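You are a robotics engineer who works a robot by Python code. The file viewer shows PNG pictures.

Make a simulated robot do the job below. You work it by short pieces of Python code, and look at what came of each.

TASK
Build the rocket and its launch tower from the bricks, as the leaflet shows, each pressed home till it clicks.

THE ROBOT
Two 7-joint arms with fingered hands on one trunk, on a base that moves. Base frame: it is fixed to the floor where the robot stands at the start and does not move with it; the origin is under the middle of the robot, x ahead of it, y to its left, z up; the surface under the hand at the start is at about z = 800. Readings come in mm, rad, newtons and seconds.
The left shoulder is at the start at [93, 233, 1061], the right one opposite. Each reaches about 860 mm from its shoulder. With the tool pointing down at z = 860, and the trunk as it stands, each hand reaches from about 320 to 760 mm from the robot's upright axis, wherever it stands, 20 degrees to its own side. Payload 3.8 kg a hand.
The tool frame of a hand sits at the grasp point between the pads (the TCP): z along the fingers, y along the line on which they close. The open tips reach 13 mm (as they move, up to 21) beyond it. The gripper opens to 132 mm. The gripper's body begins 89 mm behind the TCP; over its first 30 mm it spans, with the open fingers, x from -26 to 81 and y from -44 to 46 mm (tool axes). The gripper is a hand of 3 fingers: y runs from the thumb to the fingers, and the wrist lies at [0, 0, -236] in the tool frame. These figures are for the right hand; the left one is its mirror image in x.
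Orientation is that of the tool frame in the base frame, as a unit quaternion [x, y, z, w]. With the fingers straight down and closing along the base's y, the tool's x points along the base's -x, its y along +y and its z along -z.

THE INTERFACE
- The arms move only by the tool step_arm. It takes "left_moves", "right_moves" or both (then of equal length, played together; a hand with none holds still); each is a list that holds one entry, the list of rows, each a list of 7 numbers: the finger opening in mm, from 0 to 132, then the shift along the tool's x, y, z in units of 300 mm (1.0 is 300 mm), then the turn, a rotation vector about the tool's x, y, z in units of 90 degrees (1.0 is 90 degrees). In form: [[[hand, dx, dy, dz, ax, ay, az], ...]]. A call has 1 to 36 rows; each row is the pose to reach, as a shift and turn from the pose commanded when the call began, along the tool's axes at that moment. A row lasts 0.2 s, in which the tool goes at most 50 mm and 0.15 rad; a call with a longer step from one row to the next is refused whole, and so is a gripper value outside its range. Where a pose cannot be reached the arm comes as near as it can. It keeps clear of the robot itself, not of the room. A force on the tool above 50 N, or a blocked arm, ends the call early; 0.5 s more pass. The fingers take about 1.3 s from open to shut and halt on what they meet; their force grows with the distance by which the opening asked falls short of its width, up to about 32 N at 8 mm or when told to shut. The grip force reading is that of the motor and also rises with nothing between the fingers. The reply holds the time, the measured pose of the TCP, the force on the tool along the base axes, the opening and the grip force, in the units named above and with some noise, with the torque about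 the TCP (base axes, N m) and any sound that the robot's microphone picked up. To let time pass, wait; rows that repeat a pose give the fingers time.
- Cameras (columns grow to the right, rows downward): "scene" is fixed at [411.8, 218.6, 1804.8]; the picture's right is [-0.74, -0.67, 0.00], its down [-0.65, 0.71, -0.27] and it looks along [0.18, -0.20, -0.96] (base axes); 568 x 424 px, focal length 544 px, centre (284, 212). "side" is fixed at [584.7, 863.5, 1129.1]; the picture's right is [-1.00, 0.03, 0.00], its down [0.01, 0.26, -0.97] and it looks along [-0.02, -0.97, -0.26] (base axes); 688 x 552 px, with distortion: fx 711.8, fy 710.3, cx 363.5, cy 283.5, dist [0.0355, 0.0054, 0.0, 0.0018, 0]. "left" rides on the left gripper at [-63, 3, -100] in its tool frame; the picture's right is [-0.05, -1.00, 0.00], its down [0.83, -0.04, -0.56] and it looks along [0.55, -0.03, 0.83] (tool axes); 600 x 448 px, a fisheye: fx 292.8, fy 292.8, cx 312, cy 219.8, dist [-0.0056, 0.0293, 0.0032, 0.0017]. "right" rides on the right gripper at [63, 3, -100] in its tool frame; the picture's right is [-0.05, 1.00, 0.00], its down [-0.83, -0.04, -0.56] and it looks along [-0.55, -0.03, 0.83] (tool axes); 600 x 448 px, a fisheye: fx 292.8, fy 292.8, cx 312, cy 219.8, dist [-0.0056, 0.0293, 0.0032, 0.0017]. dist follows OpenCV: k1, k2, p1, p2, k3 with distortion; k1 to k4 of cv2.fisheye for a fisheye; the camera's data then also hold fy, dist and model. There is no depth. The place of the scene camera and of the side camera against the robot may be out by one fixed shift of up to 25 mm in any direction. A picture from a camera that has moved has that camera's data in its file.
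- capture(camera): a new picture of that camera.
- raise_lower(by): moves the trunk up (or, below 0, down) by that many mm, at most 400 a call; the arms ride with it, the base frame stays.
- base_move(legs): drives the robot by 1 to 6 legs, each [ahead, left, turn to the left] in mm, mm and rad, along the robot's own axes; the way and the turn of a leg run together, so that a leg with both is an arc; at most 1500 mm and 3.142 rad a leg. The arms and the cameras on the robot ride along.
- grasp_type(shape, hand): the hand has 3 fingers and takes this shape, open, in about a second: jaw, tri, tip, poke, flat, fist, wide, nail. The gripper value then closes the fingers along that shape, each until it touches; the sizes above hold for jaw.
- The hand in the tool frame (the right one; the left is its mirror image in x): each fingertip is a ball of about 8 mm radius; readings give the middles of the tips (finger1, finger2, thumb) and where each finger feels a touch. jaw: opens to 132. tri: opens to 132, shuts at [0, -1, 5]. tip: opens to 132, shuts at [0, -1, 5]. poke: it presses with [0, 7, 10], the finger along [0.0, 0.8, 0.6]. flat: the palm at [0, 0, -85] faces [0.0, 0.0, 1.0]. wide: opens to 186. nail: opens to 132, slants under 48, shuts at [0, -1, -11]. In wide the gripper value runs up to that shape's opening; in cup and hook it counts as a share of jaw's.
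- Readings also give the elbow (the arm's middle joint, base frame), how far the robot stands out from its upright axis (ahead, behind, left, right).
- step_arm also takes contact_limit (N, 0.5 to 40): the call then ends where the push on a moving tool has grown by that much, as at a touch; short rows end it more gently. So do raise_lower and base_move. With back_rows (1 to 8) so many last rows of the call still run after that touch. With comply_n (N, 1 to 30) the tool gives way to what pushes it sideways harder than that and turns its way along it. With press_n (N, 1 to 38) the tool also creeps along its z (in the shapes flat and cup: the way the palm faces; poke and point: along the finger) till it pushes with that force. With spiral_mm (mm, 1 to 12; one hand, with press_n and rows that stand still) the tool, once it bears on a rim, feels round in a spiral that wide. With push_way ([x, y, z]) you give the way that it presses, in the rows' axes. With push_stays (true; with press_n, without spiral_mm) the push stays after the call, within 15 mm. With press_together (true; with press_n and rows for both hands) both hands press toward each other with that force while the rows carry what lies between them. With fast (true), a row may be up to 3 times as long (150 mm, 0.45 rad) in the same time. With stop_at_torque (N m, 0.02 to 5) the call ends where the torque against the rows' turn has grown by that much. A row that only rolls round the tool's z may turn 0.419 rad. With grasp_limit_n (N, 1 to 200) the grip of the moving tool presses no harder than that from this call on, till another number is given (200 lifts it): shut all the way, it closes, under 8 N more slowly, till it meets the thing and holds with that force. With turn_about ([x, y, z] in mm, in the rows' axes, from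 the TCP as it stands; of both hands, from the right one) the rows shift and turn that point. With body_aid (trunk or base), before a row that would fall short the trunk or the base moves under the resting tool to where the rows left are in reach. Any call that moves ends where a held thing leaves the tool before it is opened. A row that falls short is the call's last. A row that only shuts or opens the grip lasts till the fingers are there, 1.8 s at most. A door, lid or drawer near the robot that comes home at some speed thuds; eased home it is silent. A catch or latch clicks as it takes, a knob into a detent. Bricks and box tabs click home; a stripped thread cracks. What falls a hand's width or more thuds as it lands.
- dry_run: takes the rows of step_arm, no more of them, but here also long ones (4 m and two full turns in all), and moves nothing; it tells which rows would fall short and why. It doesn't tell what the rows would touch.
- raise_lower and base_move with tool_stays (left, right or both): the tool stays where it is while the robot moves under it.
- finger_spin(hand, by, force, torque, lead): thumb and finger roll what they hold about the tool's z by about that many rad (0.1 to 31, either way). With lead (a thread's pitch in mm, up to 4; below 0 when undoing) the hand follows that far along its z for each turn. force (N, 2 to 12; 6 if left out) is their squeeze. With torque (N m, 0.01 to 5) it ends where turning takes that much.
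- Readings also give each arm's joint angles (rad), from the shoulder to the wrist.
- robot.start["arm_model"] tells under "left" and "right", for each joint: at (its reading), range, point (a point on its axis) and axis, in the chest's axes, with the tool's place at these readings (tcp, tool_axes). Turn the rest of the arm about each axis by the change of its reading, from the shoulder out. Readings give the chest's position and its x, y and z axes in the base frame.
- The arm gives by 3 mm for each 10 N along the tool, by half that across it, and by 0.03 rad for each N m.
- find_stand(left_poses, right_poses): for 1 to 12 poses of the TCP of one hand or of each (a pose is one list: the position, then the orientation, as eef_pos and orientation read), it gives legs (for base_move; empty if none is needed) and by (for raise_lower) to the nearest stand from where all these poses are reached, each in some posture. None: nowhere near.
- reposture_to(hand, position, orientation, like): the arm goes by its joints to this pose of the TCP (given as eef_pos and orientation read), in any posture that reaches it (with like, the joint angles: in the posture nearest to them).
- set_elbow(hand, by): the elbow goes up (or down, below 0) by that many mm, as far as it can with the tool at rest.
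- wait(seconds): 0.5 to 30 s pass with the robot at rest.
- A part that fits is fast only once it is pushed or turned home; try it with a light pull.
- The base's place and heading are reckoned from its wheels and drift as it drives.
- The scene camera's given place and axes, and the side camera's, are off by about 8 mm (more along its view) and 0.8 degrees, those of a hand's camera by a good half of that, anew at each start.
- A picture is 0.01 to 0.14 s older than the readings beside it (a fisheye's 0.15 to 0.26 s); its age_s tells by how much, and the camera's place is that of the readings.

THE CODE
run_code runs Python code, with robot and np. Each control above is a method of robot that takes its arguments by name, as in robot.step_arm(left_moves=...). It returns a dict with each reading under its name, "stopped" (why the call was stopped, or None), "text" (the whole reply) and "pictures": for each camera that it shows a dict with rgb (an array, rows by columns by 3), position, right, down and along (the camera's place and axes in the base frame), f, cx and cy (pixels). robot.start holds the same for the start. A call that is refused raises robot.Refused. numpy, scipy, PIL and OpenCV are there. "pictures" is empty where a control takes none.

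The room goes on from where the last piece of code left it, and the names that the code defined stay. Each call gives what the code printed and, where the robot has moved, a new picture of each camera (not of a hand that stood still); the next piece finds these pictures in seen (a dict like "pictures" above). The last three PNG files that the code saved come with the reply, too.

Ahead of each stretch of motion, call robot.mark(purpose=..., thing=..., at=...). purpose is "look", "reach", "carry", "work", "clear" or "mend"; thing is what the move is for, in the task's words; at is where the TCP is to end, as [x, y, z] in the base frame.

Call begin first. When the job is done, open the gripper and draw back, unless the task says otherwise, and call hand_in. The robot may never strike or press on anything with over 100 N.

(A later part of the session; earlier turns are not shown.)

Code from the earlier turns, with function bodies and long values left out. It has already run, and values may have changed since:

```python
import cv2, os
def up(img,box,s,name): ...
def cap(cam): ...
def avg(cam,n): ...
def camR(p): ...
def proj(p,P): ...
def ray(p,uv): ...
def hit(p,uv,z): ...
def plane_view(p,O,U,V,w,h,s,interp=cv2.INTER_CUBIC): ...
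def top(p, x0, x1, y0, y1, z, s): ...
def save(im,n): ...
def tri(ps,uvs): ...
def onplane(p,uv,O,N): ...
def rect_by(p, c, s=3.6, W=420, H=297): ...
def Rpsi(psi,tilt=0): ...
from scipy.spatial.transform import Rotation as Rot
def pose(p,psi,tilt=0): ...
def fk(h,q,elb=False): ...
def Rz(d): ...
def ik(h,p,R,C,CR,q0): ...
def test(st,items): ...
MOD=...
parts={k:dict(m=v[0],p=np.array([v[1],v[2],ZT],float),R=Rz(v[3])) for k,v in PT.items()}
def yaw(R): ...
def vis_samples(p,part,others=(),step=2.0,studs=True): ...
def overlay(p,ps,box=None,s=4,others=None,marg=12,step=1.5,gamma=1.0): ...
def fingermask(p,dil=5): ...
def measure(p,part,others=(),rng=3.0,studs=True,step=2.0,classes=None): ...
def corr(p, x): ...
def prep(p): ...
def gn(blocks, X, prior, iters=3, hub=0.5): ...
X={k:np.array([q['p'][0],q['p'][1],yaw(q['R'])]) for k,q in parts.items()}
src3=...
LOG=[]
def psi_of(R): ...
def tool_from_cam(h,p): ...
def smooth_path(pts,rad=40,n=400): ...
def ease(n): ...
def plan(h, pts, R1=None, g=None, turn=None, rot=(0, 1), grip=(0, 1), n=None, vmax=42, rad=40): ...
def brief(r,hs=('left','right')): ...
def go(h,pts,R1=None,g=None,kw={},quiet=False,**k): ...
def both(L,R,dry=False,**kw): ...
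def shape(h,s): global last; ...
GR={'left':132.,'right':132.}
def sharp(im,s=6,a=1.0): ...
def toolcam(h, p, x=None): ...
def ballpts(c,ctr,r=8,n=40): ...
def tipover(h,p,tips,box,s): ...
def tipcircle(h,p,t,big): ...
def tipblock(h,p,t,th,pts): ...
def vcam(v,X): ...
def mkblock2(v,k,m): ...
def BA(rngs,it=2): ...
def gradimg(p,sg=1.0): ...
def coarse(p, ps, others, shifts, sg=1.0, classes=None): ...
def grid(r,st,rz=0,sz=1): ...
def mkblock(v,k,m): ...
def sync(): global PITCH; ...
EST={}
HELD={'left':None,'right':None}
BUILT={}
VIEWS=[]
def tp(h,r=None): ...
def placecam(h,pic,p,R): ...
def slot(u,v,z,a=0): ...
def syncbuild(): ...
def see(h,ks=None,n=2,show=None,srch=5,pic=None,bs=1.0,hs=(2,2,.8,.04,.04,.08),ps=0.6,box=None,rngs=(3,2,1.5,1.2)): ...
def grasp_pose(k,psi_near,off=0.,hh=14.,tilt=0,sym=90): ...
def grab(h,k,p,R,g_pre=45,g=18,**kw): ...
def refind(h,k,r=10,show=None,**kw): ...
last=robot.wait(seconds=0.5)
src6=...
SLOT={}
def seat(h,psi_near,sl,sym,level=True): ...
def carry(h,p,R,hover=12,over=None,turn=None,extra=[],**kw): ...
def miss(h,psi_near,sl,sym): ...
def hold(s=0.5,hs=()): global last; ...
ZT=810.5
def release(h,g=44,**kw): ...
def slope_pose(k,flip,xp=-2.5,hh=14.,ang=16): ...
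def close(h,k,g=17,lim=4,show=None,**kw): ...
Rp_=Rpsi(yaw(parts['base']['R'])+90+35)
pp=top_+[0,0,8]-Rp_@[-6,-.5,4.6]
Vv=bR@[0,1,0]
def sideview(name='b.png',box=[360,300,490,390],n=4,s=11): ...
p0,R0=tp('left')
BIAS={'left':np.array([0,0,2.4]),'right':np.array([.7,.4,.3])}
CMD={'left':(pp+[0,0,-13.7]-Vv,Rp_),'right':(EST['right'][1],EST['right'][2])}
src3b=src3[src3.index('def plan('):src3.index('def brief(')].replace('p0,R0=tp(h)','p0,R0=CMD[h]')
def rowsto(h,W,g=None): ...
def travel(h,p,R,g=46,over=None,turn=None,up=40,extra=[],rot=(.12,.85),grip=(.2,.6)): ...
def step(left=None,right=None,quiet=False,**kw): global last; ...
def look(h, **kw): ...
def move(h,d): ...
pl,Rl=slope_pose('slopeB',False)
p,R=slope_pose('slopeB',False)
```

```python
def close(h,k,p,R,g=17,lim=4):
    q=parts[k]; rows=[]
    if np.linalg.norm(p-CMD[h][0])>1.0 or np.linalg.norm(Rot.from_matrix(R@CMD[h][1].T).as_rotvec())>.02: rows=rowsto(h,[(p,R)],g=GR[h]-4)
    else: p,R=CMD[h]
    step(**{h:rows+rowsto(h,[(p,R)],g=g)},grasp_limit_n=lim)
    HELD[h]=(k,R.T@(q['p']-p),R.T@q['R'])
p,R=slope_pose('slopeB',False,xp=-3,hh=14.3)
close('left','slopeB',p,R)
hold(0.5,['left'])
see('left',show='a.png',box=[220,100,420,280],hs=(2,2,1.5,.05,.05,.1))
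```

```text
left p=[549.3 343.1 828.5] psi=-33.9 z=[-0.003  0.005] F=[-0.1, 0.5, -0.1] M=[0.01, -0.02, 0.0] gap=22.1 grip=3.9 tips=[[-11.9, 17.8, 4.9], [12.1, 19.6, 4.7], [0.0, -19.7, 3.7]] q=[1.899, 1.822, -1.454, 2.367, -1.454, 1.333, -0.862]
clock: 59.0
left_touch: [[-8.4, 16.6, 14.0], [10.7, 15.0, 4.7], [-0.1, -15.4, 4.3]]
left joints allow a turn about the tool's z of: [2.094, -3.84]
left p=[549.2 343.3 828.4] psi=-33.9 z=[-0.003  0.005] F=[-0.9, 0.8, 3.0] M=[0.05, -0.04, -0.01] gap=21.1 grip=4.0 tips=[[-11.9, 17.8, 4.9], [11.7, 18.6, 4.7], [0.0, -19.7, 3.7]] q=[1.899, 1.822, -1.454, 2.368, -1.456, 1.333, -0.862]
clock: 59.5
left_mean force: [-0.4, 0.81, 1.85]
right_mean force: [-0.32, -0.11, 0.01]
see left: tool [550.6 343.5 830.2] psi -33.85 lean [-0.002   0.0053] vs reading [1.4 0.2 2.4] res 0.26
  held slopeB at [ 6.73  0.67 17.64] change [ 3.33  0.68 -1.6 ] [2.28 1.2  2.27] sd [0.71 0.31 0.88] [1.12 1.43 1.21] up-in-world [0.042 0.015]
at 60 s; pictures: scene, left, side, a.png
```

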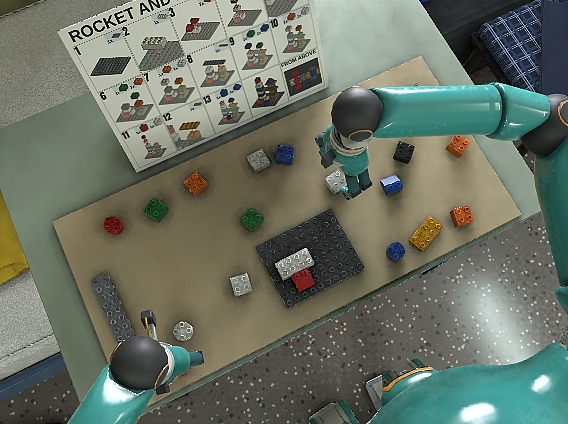

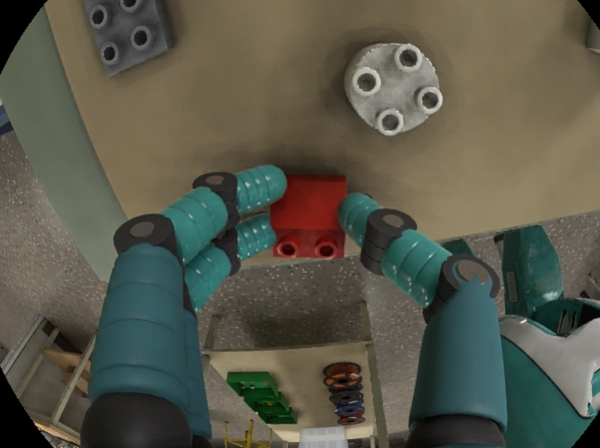

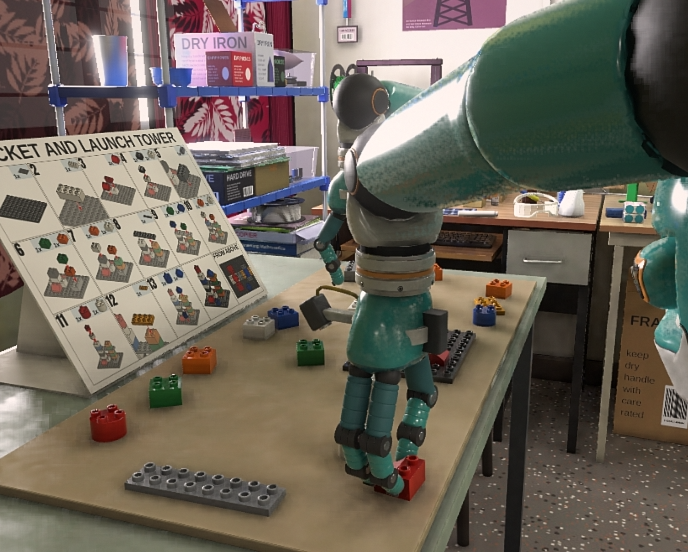

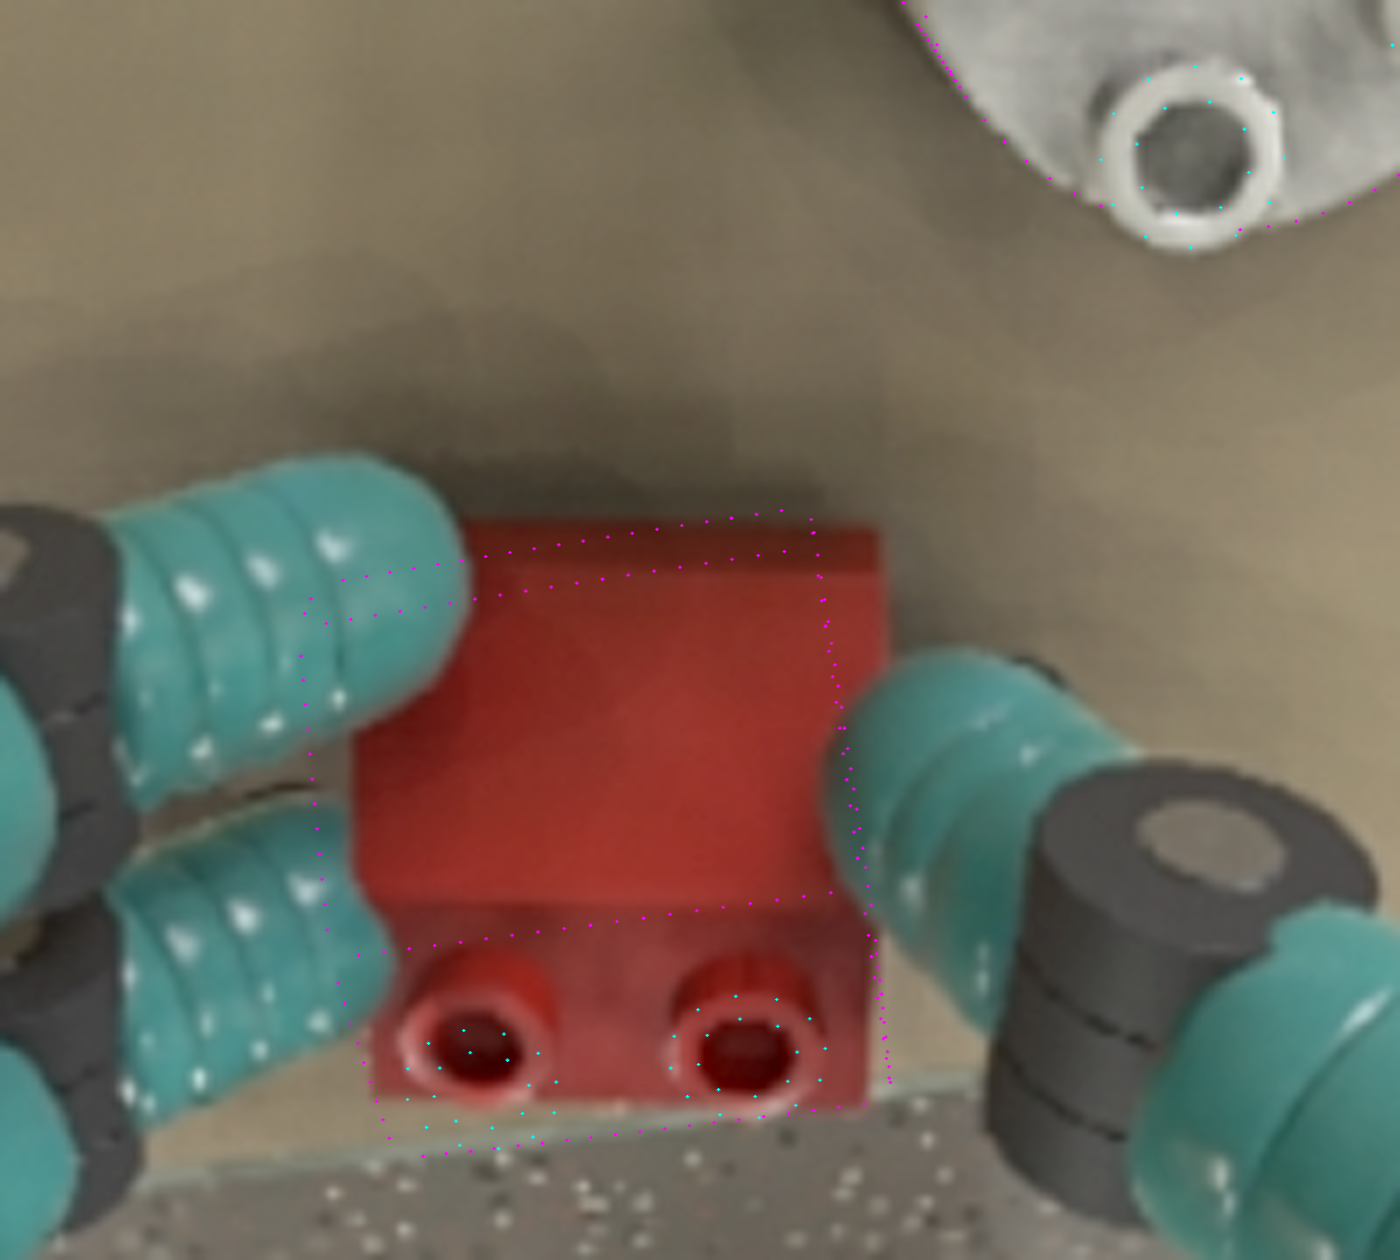

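```python
def refit_held(h,yr=16,r=4,**kw):
    v=VIEWS[-1]; assert v['h']==h; k,ph,Rh=HELD[h]; tc=toolcam(h,v['pic']); best=None
    for a in np.arange(-yr,yr+.1,2):
        q=dict(m=parts[k]['m'],p=ph,R=Rz(a)@Rh); s_,sc=coarse(tc,[q],[],grid(r,.4))
        if best is None or sc>best[0]: best=(sc,a,s_)
    print('refit',np.round(best[0],2),best[1],np.round(best[2],1)); HELD[h]=(k,ph+best[2],Rz(best[1])@Rh)
    return see(h,pic=v['pic'],**kw)
p,R=tp('left'); HELD['left']=('slopeB',np.array([5.5,0,p[2]-ZT]),R.T@Rz(-19))
refit_held('left',show='a.png',box=[220,100,420,280],hs=(2,2,.5,.02,.02,.1))
print(yaw(parts['slopeB']['R'])-psi_of(R))
```

```text
refit 2.27 12.0 [ 0.8 -0.   0. ]
see left: tool [550.2 343.4 830.3] psi -33.86 lean [-0.002   0.0053] vs reading [1.1 0.2 2.4] res 0.23
  held slopeB at [ 6.06 -0.18 19.73] change [-0.17 -0.26 -0.05] [ 0.2  -0.28  1.14] sd [0.31 0.22 0.41] [1.04 0.84 1.01] up-in-world [-0.001  0.006]
1.7145883080042807
at 60 s; pictures: a.png
```

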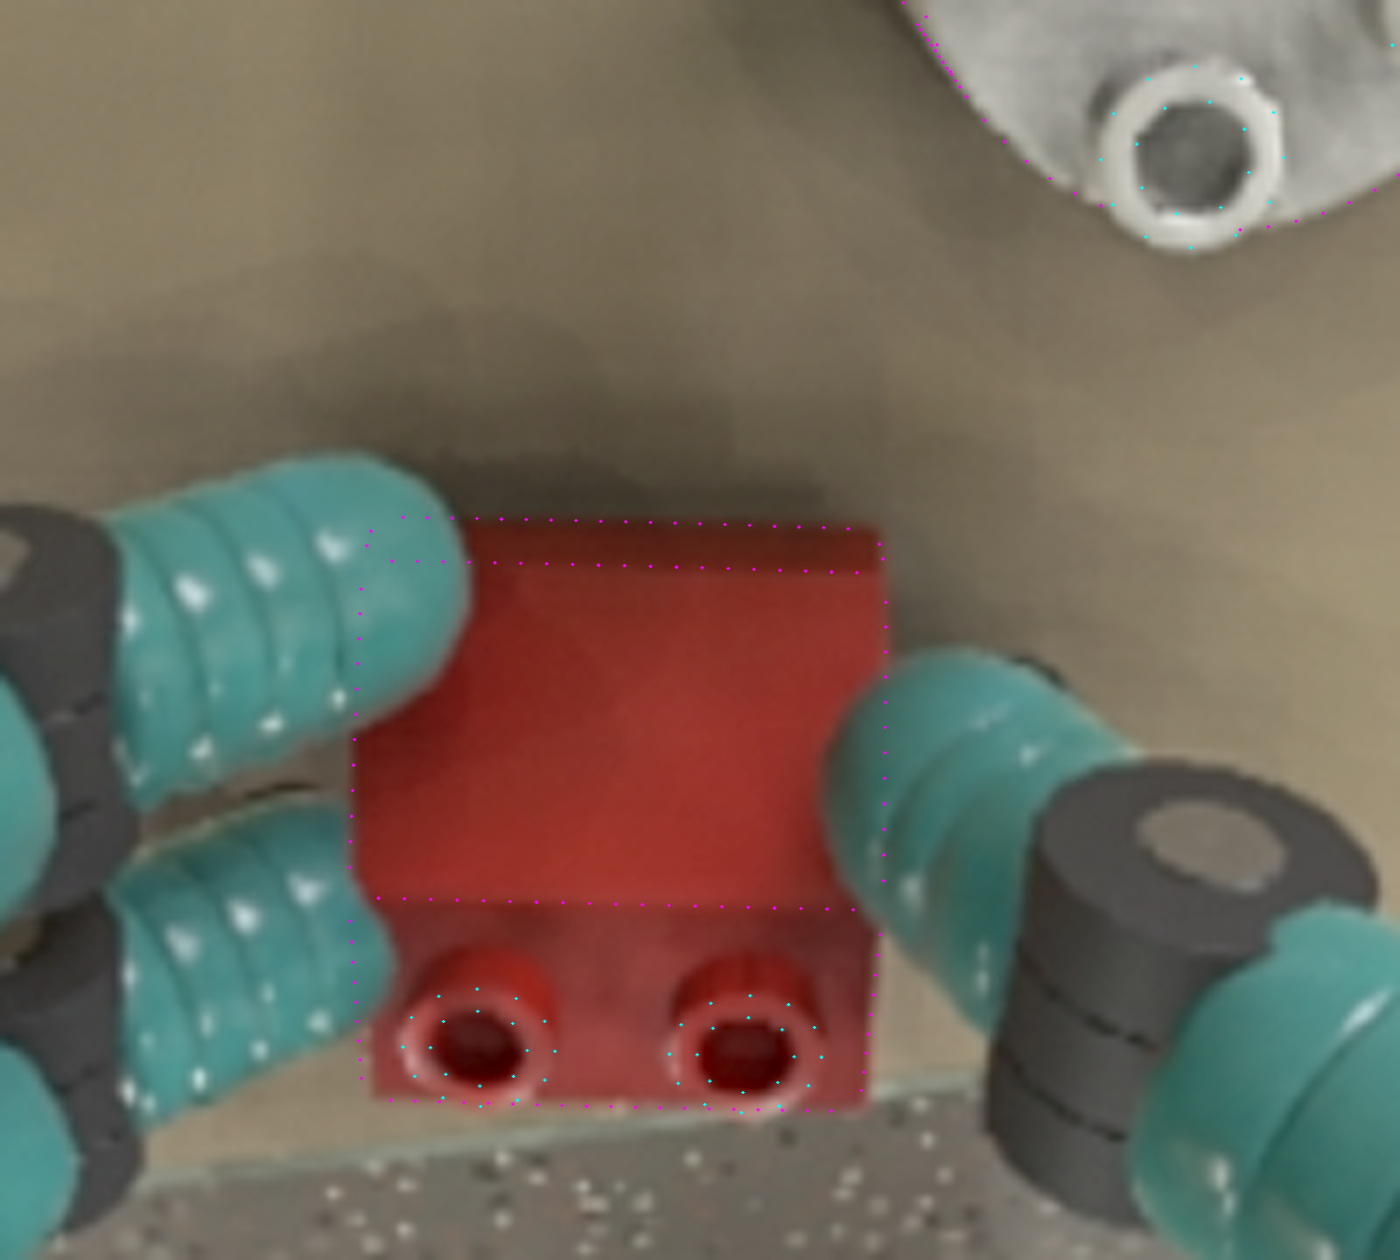

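```python
robot.mark(purpose="carry",thing="red slope",at=[552,338,853])
p0,R0=CMD['left']
step(left=rowsto('left',[(p0+d,R0) for d in ([0,0,3],[0,0,9],[.5,-1,17],[1,-2,24])]))
hold()
look('left',show='a.png',box=[220,100,420,280],hs=(2,2,1,.08,.08,.1))
```

```text
left p=[549.  340.1 851.8] psi=-33.9 z=[-0.003  0.003] F=[0.1, 0.1, -0.6] M=[0.02, 0.01, -0.02] gap=20.5 grip=4.4 tips=[[-11.8, 17.2, 5.2], [11.4, 18.4, 4.7], [-0.3, -19.4, 4.3]] q=[1.937, 1.831, -1.407, 2.36, -1.389, 1.393, -0.873]
clock: 60.8
left_touch: [[-8.2, 17.1, 14.2], [11.2, 14.5, 4.6], [-0.3, -15.3, 5.6]]
left joints allow a turn about the tool's z of: [2.094, -3.84]
see left: tool [550.9 340.5 853.9] psi -33.84 lean [-0.0022  0.0036] vs reading [0.9 0.4 2.1] res 0.22
  held slopeB at [ 6.58 -1.05 19.39] change [ 0.44  0.03 -0.27] [ 2.43  0.44 -2.62] sd [0.42 0.24 0.56] [2.29 1.12 1.72] up-in-world [0.028 0.039]
  vs commanded [-0.9 -0.2  0.1] [0.21 0.12 0.09]
at 61 s; pictures: scene, left, side, a.png
```

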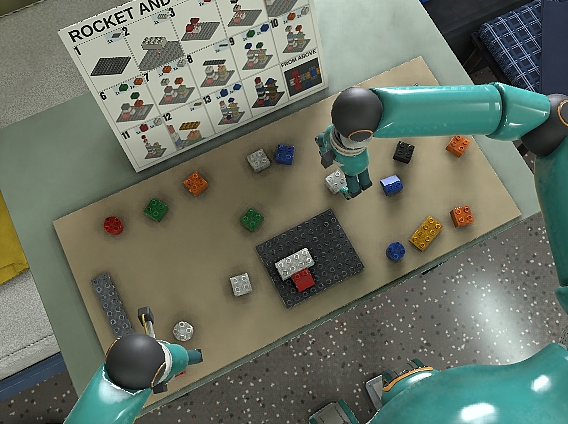

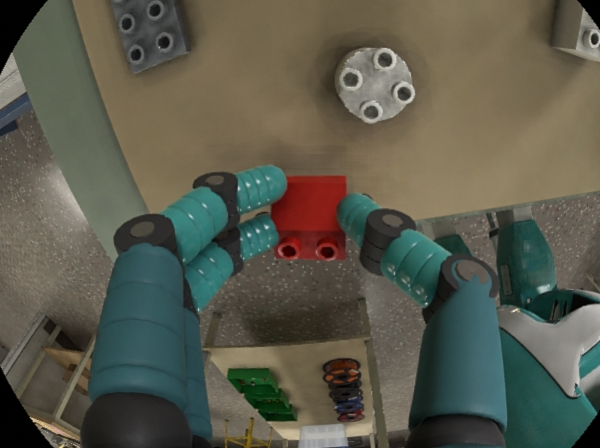

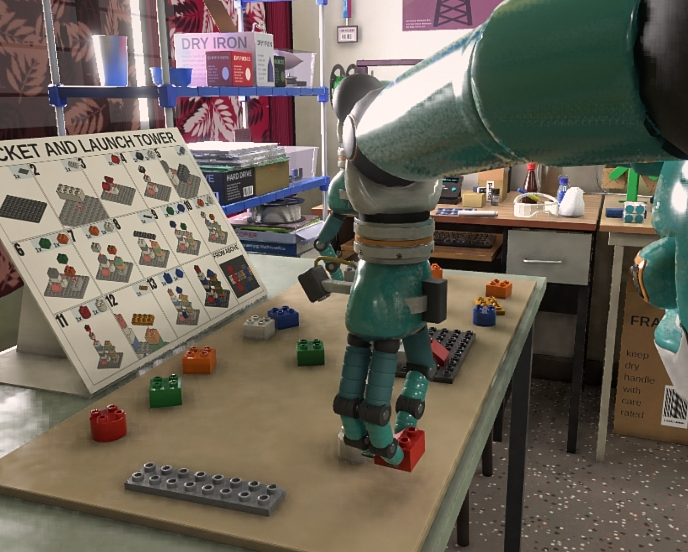

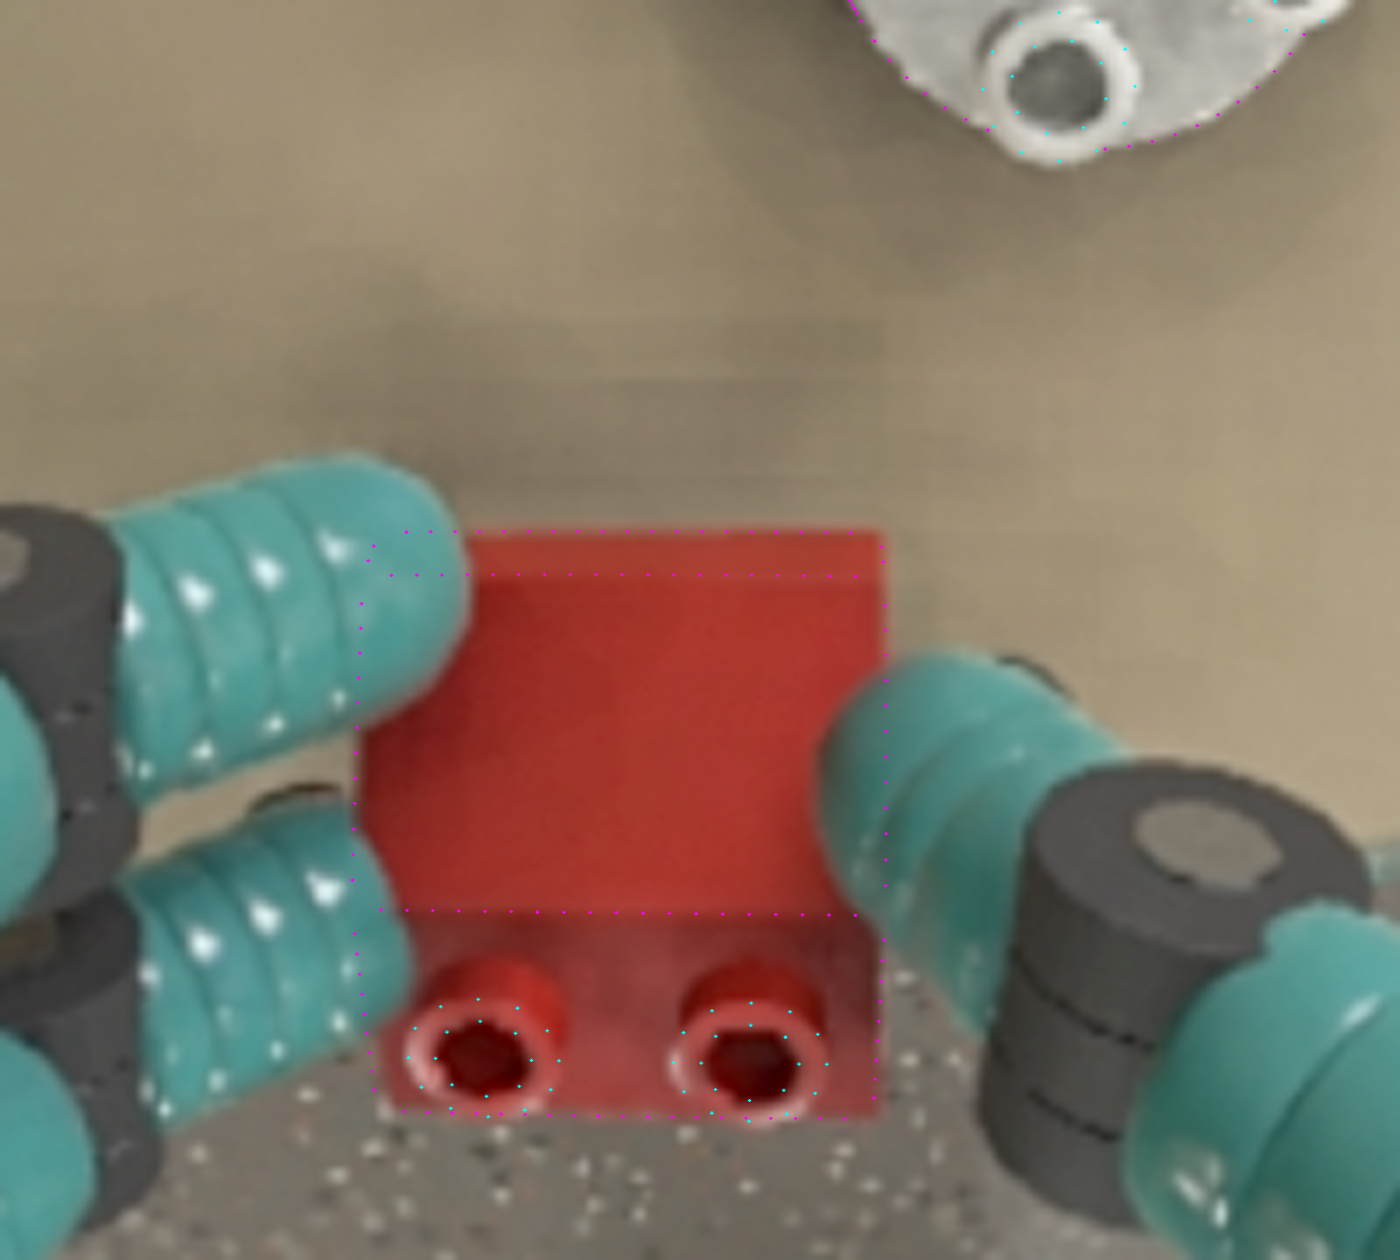

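```python
HELD['left']=VIEWS[-2]['held']; look('left',pic=VIEWS[-1]['pic'],hs=(2,2,.6,.02,.03,.1))
sl=slot(3,6,0,90)
p,R=seat('left',-20,sl,360,level=False); print(p,psi_of(R),R[:,2])
bR=parts['base']['R']; Vv=bR@[0,1,0]; Uu=bR@[1,0,0]
robot.mark(purpose="carry",thing="red slope",at=[float(v) for v in p])
carry('left',p+4*Vv,R,over=885,hover=11)
hold()
look('left',show='a.png',box=[150,20,470,330],hs=(1,1,.6,.02,.03,.05)); miss('left',-20,sl,360,False)
sideview(box=[360,300,450,380],s=9)
```

```text
see left: tool [550.8 340.4 853.8] psi -33.86 lean [-0.0022  0.0037] vs reading [0.8 0.3 2. ] res 0.25
  held slopeB at [ 6.64 -0.48 19.55] change [ 0.52 -0.11 -0.15] [ 0.3   0.23 -1.01] sd [0.35 0.22 0.46] [1.08 0.97 1.07] up-in-world [0.005 0.01 ]
  vs commanded [-0.1 -0.1 -0.1] [ 0.    0.   -0.01]
[552.41246005  58.36656735 836.42516704] -22.29282221446483 [ 5.22667843e-04  1.37828571e-02 -9.99904875e-01]
left p=[554.8  58.5 844.5] psi=-22.5 z=[-0.002  0.013] F=[0.2, -0.5, 0.1] M=[-0.02, -0.01, -0.03] gap=20.5 grip=3.8 tips=[[-11.8, 17.2, 5.2], [11.4, 18.4, 4.7], [-0.3, -19.4, 4.3]] q=[2.169, 0.88, -1.487, 1.847, -1.396, 1.435, -0.213]
clock: 63.7
left_touch: [[-7.9, 17.6, 13.6], [11.0, 14.4, 4.5], [-0.2, -15.1, 5.2]]
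left joints allow a turn about the tool's z of: [2.793, -3.84]
see left: tool [554.6  58.  846.9] psi -22.47 lean [-0.0023  0.0128] vs reading [-0.   0.6  2.5] res 0.28
  base [ 505.42   42.07 -109.51] moved [-0.    0.71  0.05]
  held slopeB at [ 6.34 -0.62 19.48] change [-0.2  -0.06 -0.11] [ 0.34 -0.36  0.07] sd [0.33 0.24 0.44] [1.05 0.95 1.04] up-in-world [-0.001  0.009]
  vs commanded [-1.6  1.  -0.6] [-0.06  0.16 -0.17]
slopeB: off its seat by u 0.50 v 2.67 z 10.51 yaw -0.30 tilt [-0.5 -0.2]
at 64 s; pictures: scene, left, side, a.png, b.png
```

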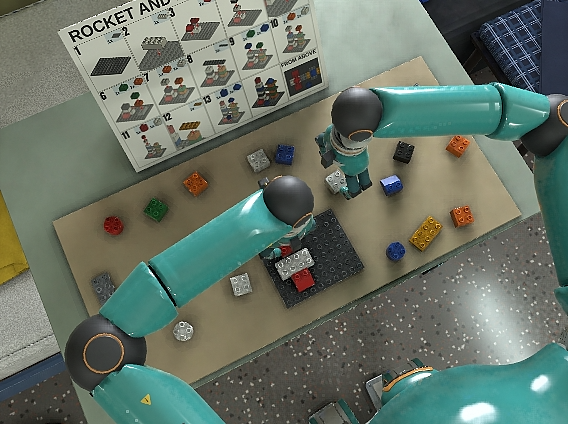

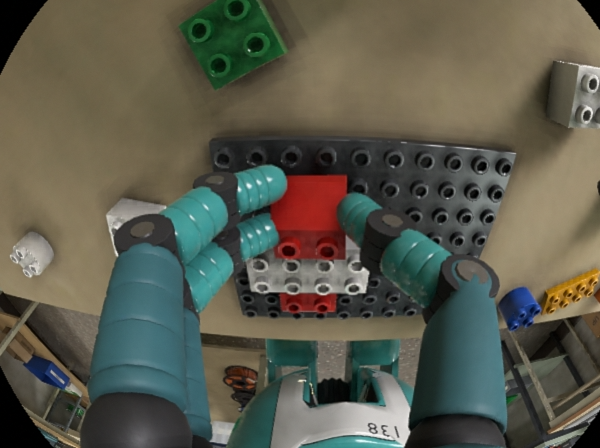

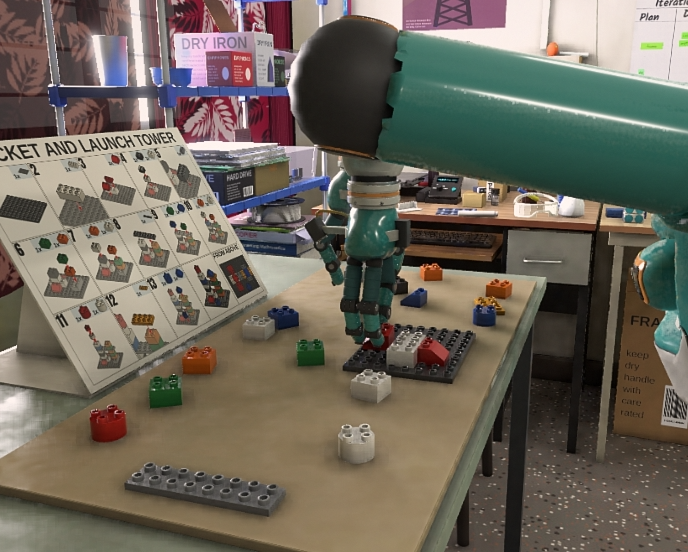

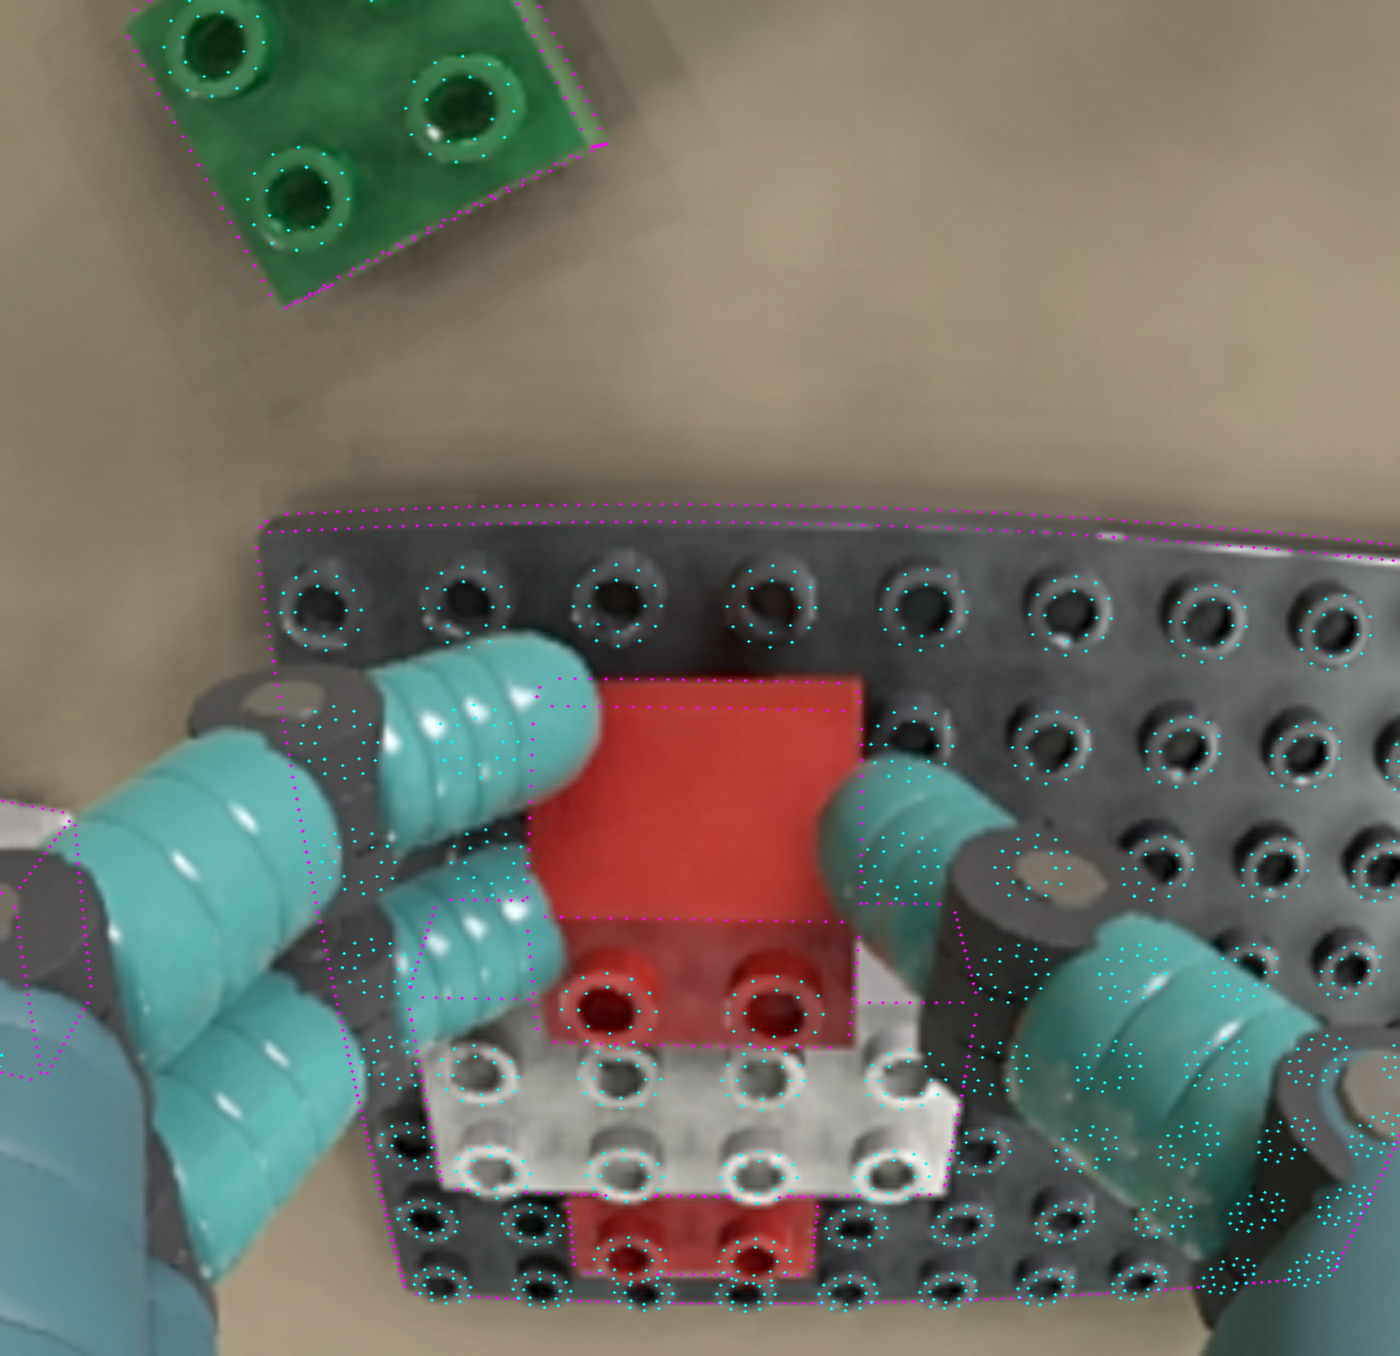

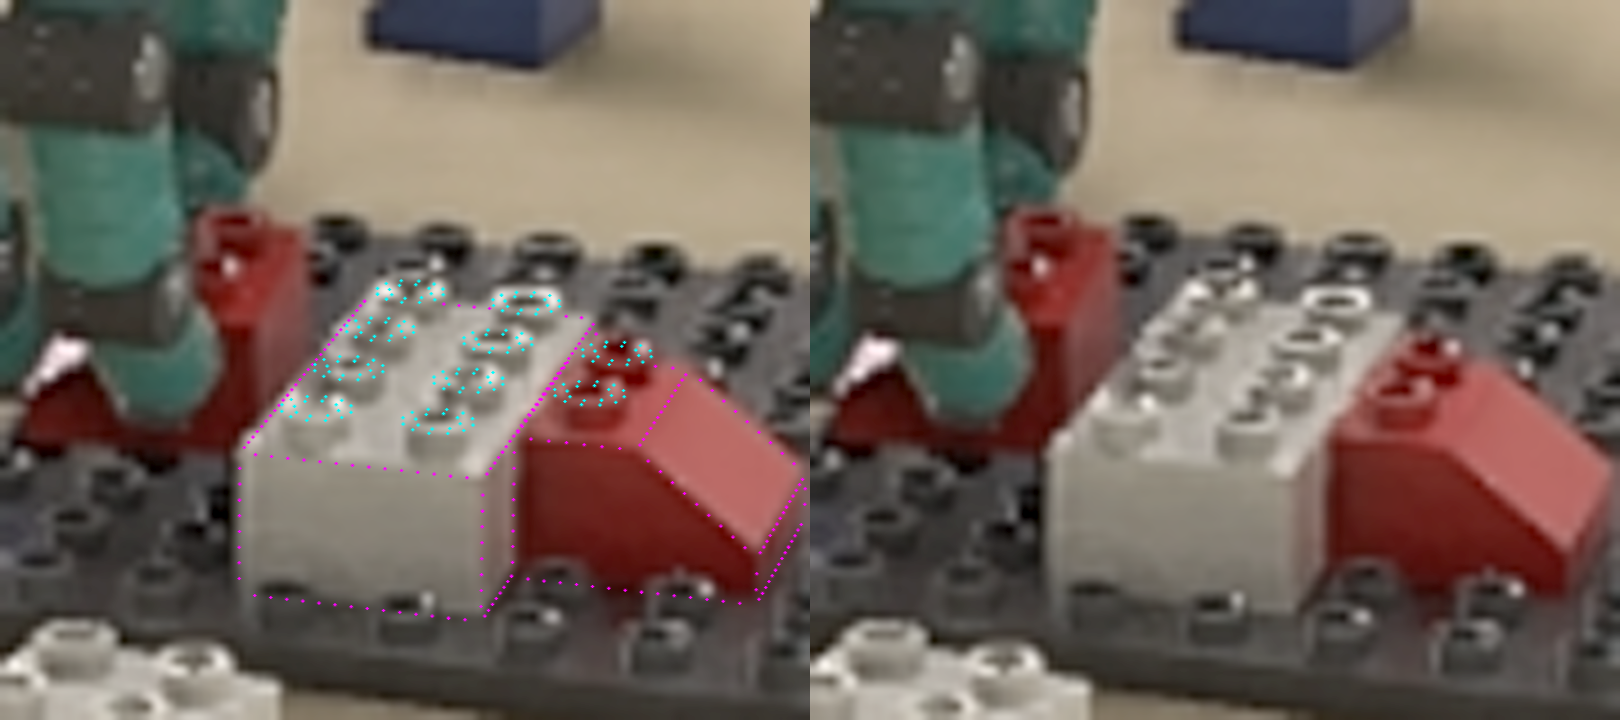

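```python
p,R=miss('left',-20,sl,360,False)
robot.mark(purpose="work",thing="red slope",at=[float(v) for v in p])
step(left=rowsto('left',[(p+[0,0,z]+v*Vv,R) for v,z in ((.8,8.5),(-.2,6.5),(-.3,4.8),(-.2,3),(0,1.5),(0,0),(0,-1.5),(0,-3))]),contact_limit=14)
hold(0.5,['left'])
see('left',show='a.png',box=[150,20,470,330],hs=(1.5,1.5,1.5,.04,.05,.06)); miss('left',-20,sl,360,False)
sideview(box=[360,300,450,380],s=9)
```

```text
slopeB: off its seat by u 0.50 v 2.67 z 10.51 yaw -0.30 tilt [-0.5 -0.2]
left p=[553.   58.9 834.2] psi=-22.2 z=[0.001 0.024] F=[0.6, -0.4, 6.9] M=[-0.07, 0.02, -0.07] gap=21.8 grip=3.7 tips=[[-12.8, 15.5, 4.3], [11.5, 21.4, 5.6], [-0.7, -18.3, 3.6]] q=[2.154, 0.867, -1.501, 1.848, -1.417, 1.428, -0.195]
clock: 66.2
left joints allow a turn about the tool's z of: [2.793, -3.665]
left p=[552.9  59.  834.2] psi=-22.2 z=[-0.    0.02] F=[0.7, 0.2, 3.3] M=[-0.03, 0.01, -0.04] gap=21.8 grip=3.3 tips=[[-12.8, 15.5, 4.3], [11.5, 21.4, 5.6], [-0.7, -18.3, 3.6]] q=[2.154, 0.869, -1.499, 1.848, -1.417, 1.426, -0.195]
clock: 66.7
left_mean force: [0.69, 0.07, 5.26]
left_touch: [-, [11.1, 16.9, 5.2], [-0.4, -13.6, 4.1]]
right_mean force: [-0.01, -0.16, 0.15]
see left: tool [552.7  58.6 835. ] psi -22.05 lean [-0.0004  0.0226] vs reading [0.4 0.6 1.1] res 0.26
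  base [ 505.03   42.52 -109.04] moved [-0.39  0.45  0.47]
  held slopeB at [ 8.8   0.93 17.49] change [ 2.15  1.6  -1.86] [0.77 1.17 1.3 ] sd [0.49 0.27 0.69] [1.66 1.34 1.34] up-in-world [0.022 0.004]
slopeB: off its seat by u -0.64 v -0.88 z 0.76 yaw -1.61 tilt [-0.6  1.1]
at 67 s; pictures: scene, left, side, a.png, b.png
```

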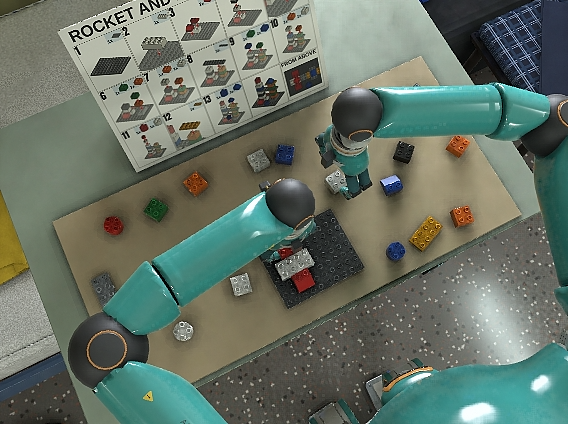

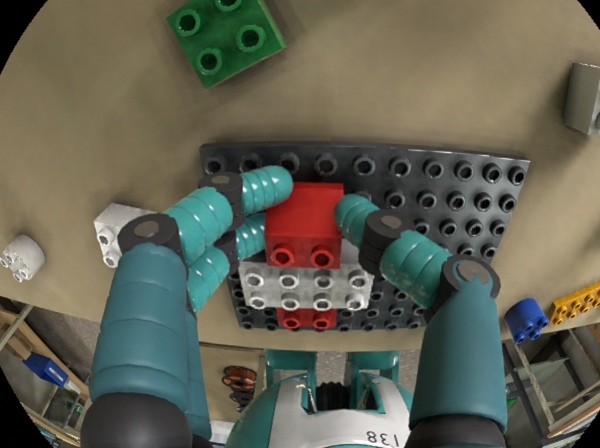

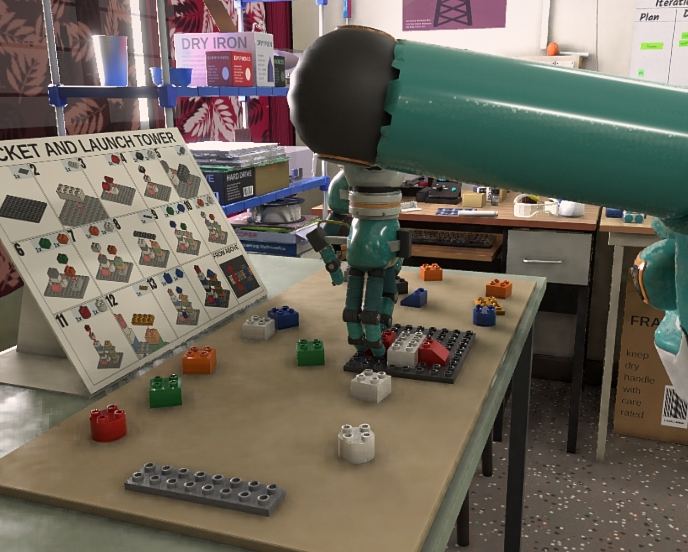

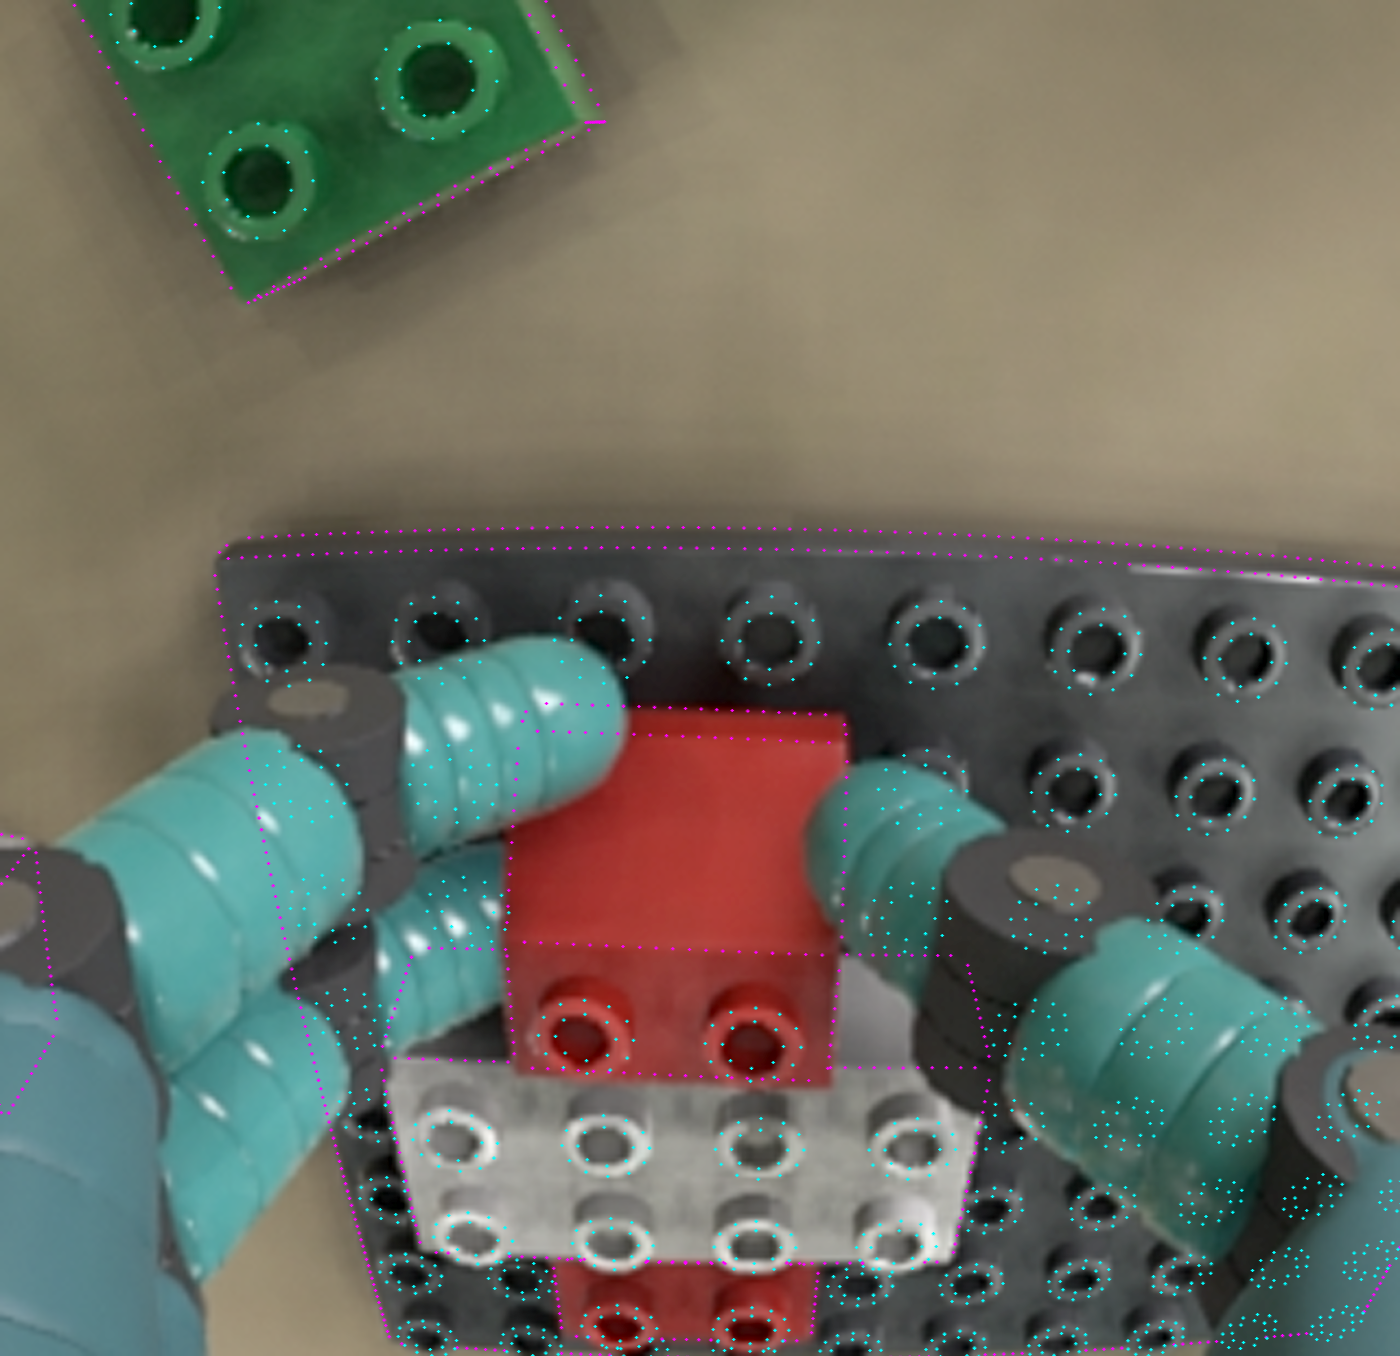

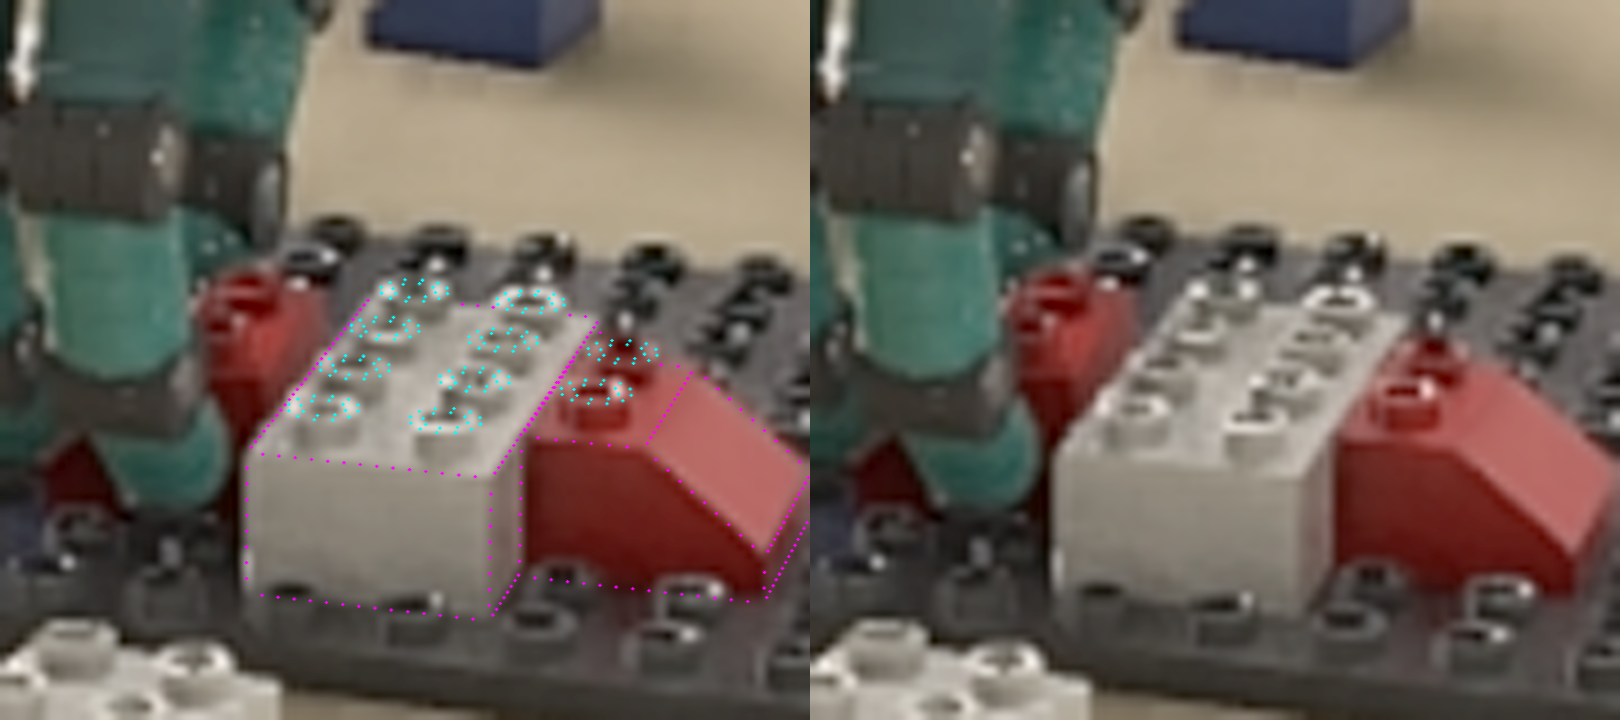

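```python
def clicks(n0): return [l['text'].split('heard:')[1].splitlines()[0] for l in LOG[n0:] if 'heard:' in l['text']]
def hold(s=0.5,hs=()):
    global last
    last=robot.wait(seconds=s); LOG.append({k:v for k,v in last.items() if k!='pictures'})
    if hs: brief(last,hs)
    elif 'heard:' in last['text']: print('heard:',last['text'].split('heard:')[1].splitlines()[0])
def toppress(h,pt,Rp,mid,g0=38,depth=10,clear=7,lim=24):
    # from the letting-go pose: open, rise, shut above the part, press at pt (top of the seated studs)
    pc,Rc=CMD[h]; pa=tp(h)[0]; pp=pt+[0,0,8]-Rp@mid; zc=pp[2]+clear+2
    p0=np.r_[pc[:2],max(pc[2],pa[2])]
    rows=rowsto(h,[(pc,Rc)],g=g0)
    rows+=rowsto(h,[(p0+[0,0,f*(zc-p0[2])],Rc) for f in (.3,.75,1)],g=g0)
    rv=Rot.from_matrix(Rc.T@Rp).as_rotvec(); n=max(3,int(np.ceil(np.linalg.norm(rv)/.14)))
    for i in range(n):
        f=(i+1)/n; rows+=rowsto(h,[((1-f)*np.r_[p0[:2],zc+2]+f*(pp+[0,0,clear]),Rc@Rot.from_rotvec(f*rv).as_matrix())],g=g0*(1-f))
    step(**{h:rows},quiet=True)
    zs=[z for z in (3.5,1,-1.5,-4,-6,-8,-10,-12) if z>-depth]+[-depth]
    step(**{h:rowsto(h,[(pp+[0,0,z],Rp) for z in zs])},contact_limit=lim)
    return pp
n0=len(LOG)
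k='slopeB'; BUILT[k]=SLOT['left']; HELD['left']=None; syncbuild(); q=parts[k]
Rp_=Rpsi(yaw(q['R'])-42)
robot.mark(purpose="work",thing="red slope",at=[float(v) for v in q['p']+[0,0,30]])
pp=toppress('left',q['p']+q['R']@[-4,0,23.4],Rp_,np.array([6,-.5,4.6]))
hold(0.5,['left']); print(clicks(n0))
see('left',ks=['base','greenB'],show='a.png',box=[150,20,470,330]); print(np.round(tp('left')[0]-pp,2))
sideview(box=[360,300,450,380],s=9)
```

```text
left p=[545.6  56.7 846.8] psi=-60.8 z=[0.003 0.001] F=[-0.7, -0.7, 8.3] M=[0.05, 0.0, 0.0] gap=0.0 grip=3.7 tips=[[-12.1, 2.3, 4.2], [12.5, 1.1, 3.3], [0.3, -3.0, 1.5]] q=[2.133, 0.88, -1.447, 1.878, -1.426, 1.449, -0.848]
clock: 71.2
left joints allow a turn about the tool's z of: [2.094, -3.84]
left p=[545.4  56.8 846.9] psi=-60.8 z=[0.003 0.001] F=[-0.4, 1.9, 17.1] M=[0.06, 0.03, -0.03] gap=0.0 grip=4.3 tips=[[-12.1, 2.3, 4.2], [12.5, 1.1, 3.3], [0.3, -3.0, 1.5]] q=[2.133, 0.88, -1.447, 1.878, -1.426, 1.449, -0.848]
clock: 71.7
left_mean force: [-0.37, 0.91, 12.83]
right_mean force: [0.0, -0.26, 0.22]
[]
see left: tool [548.1  53.  845.8] psi -60.85 lean [0.0013 0.0009] vs reading [ 2.3 -3.5 -1.2] res 0.44
  base [ 503.8    43.58 -108.79] moved [-1.23  1.06  0.26]
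  shifted {'greenB': [-0.4, 0.9, 0.3]}
[ 2.97 -5.56 -7.1 ]
at 72 s; pictures: scene, left, side, a.png, b.png
```

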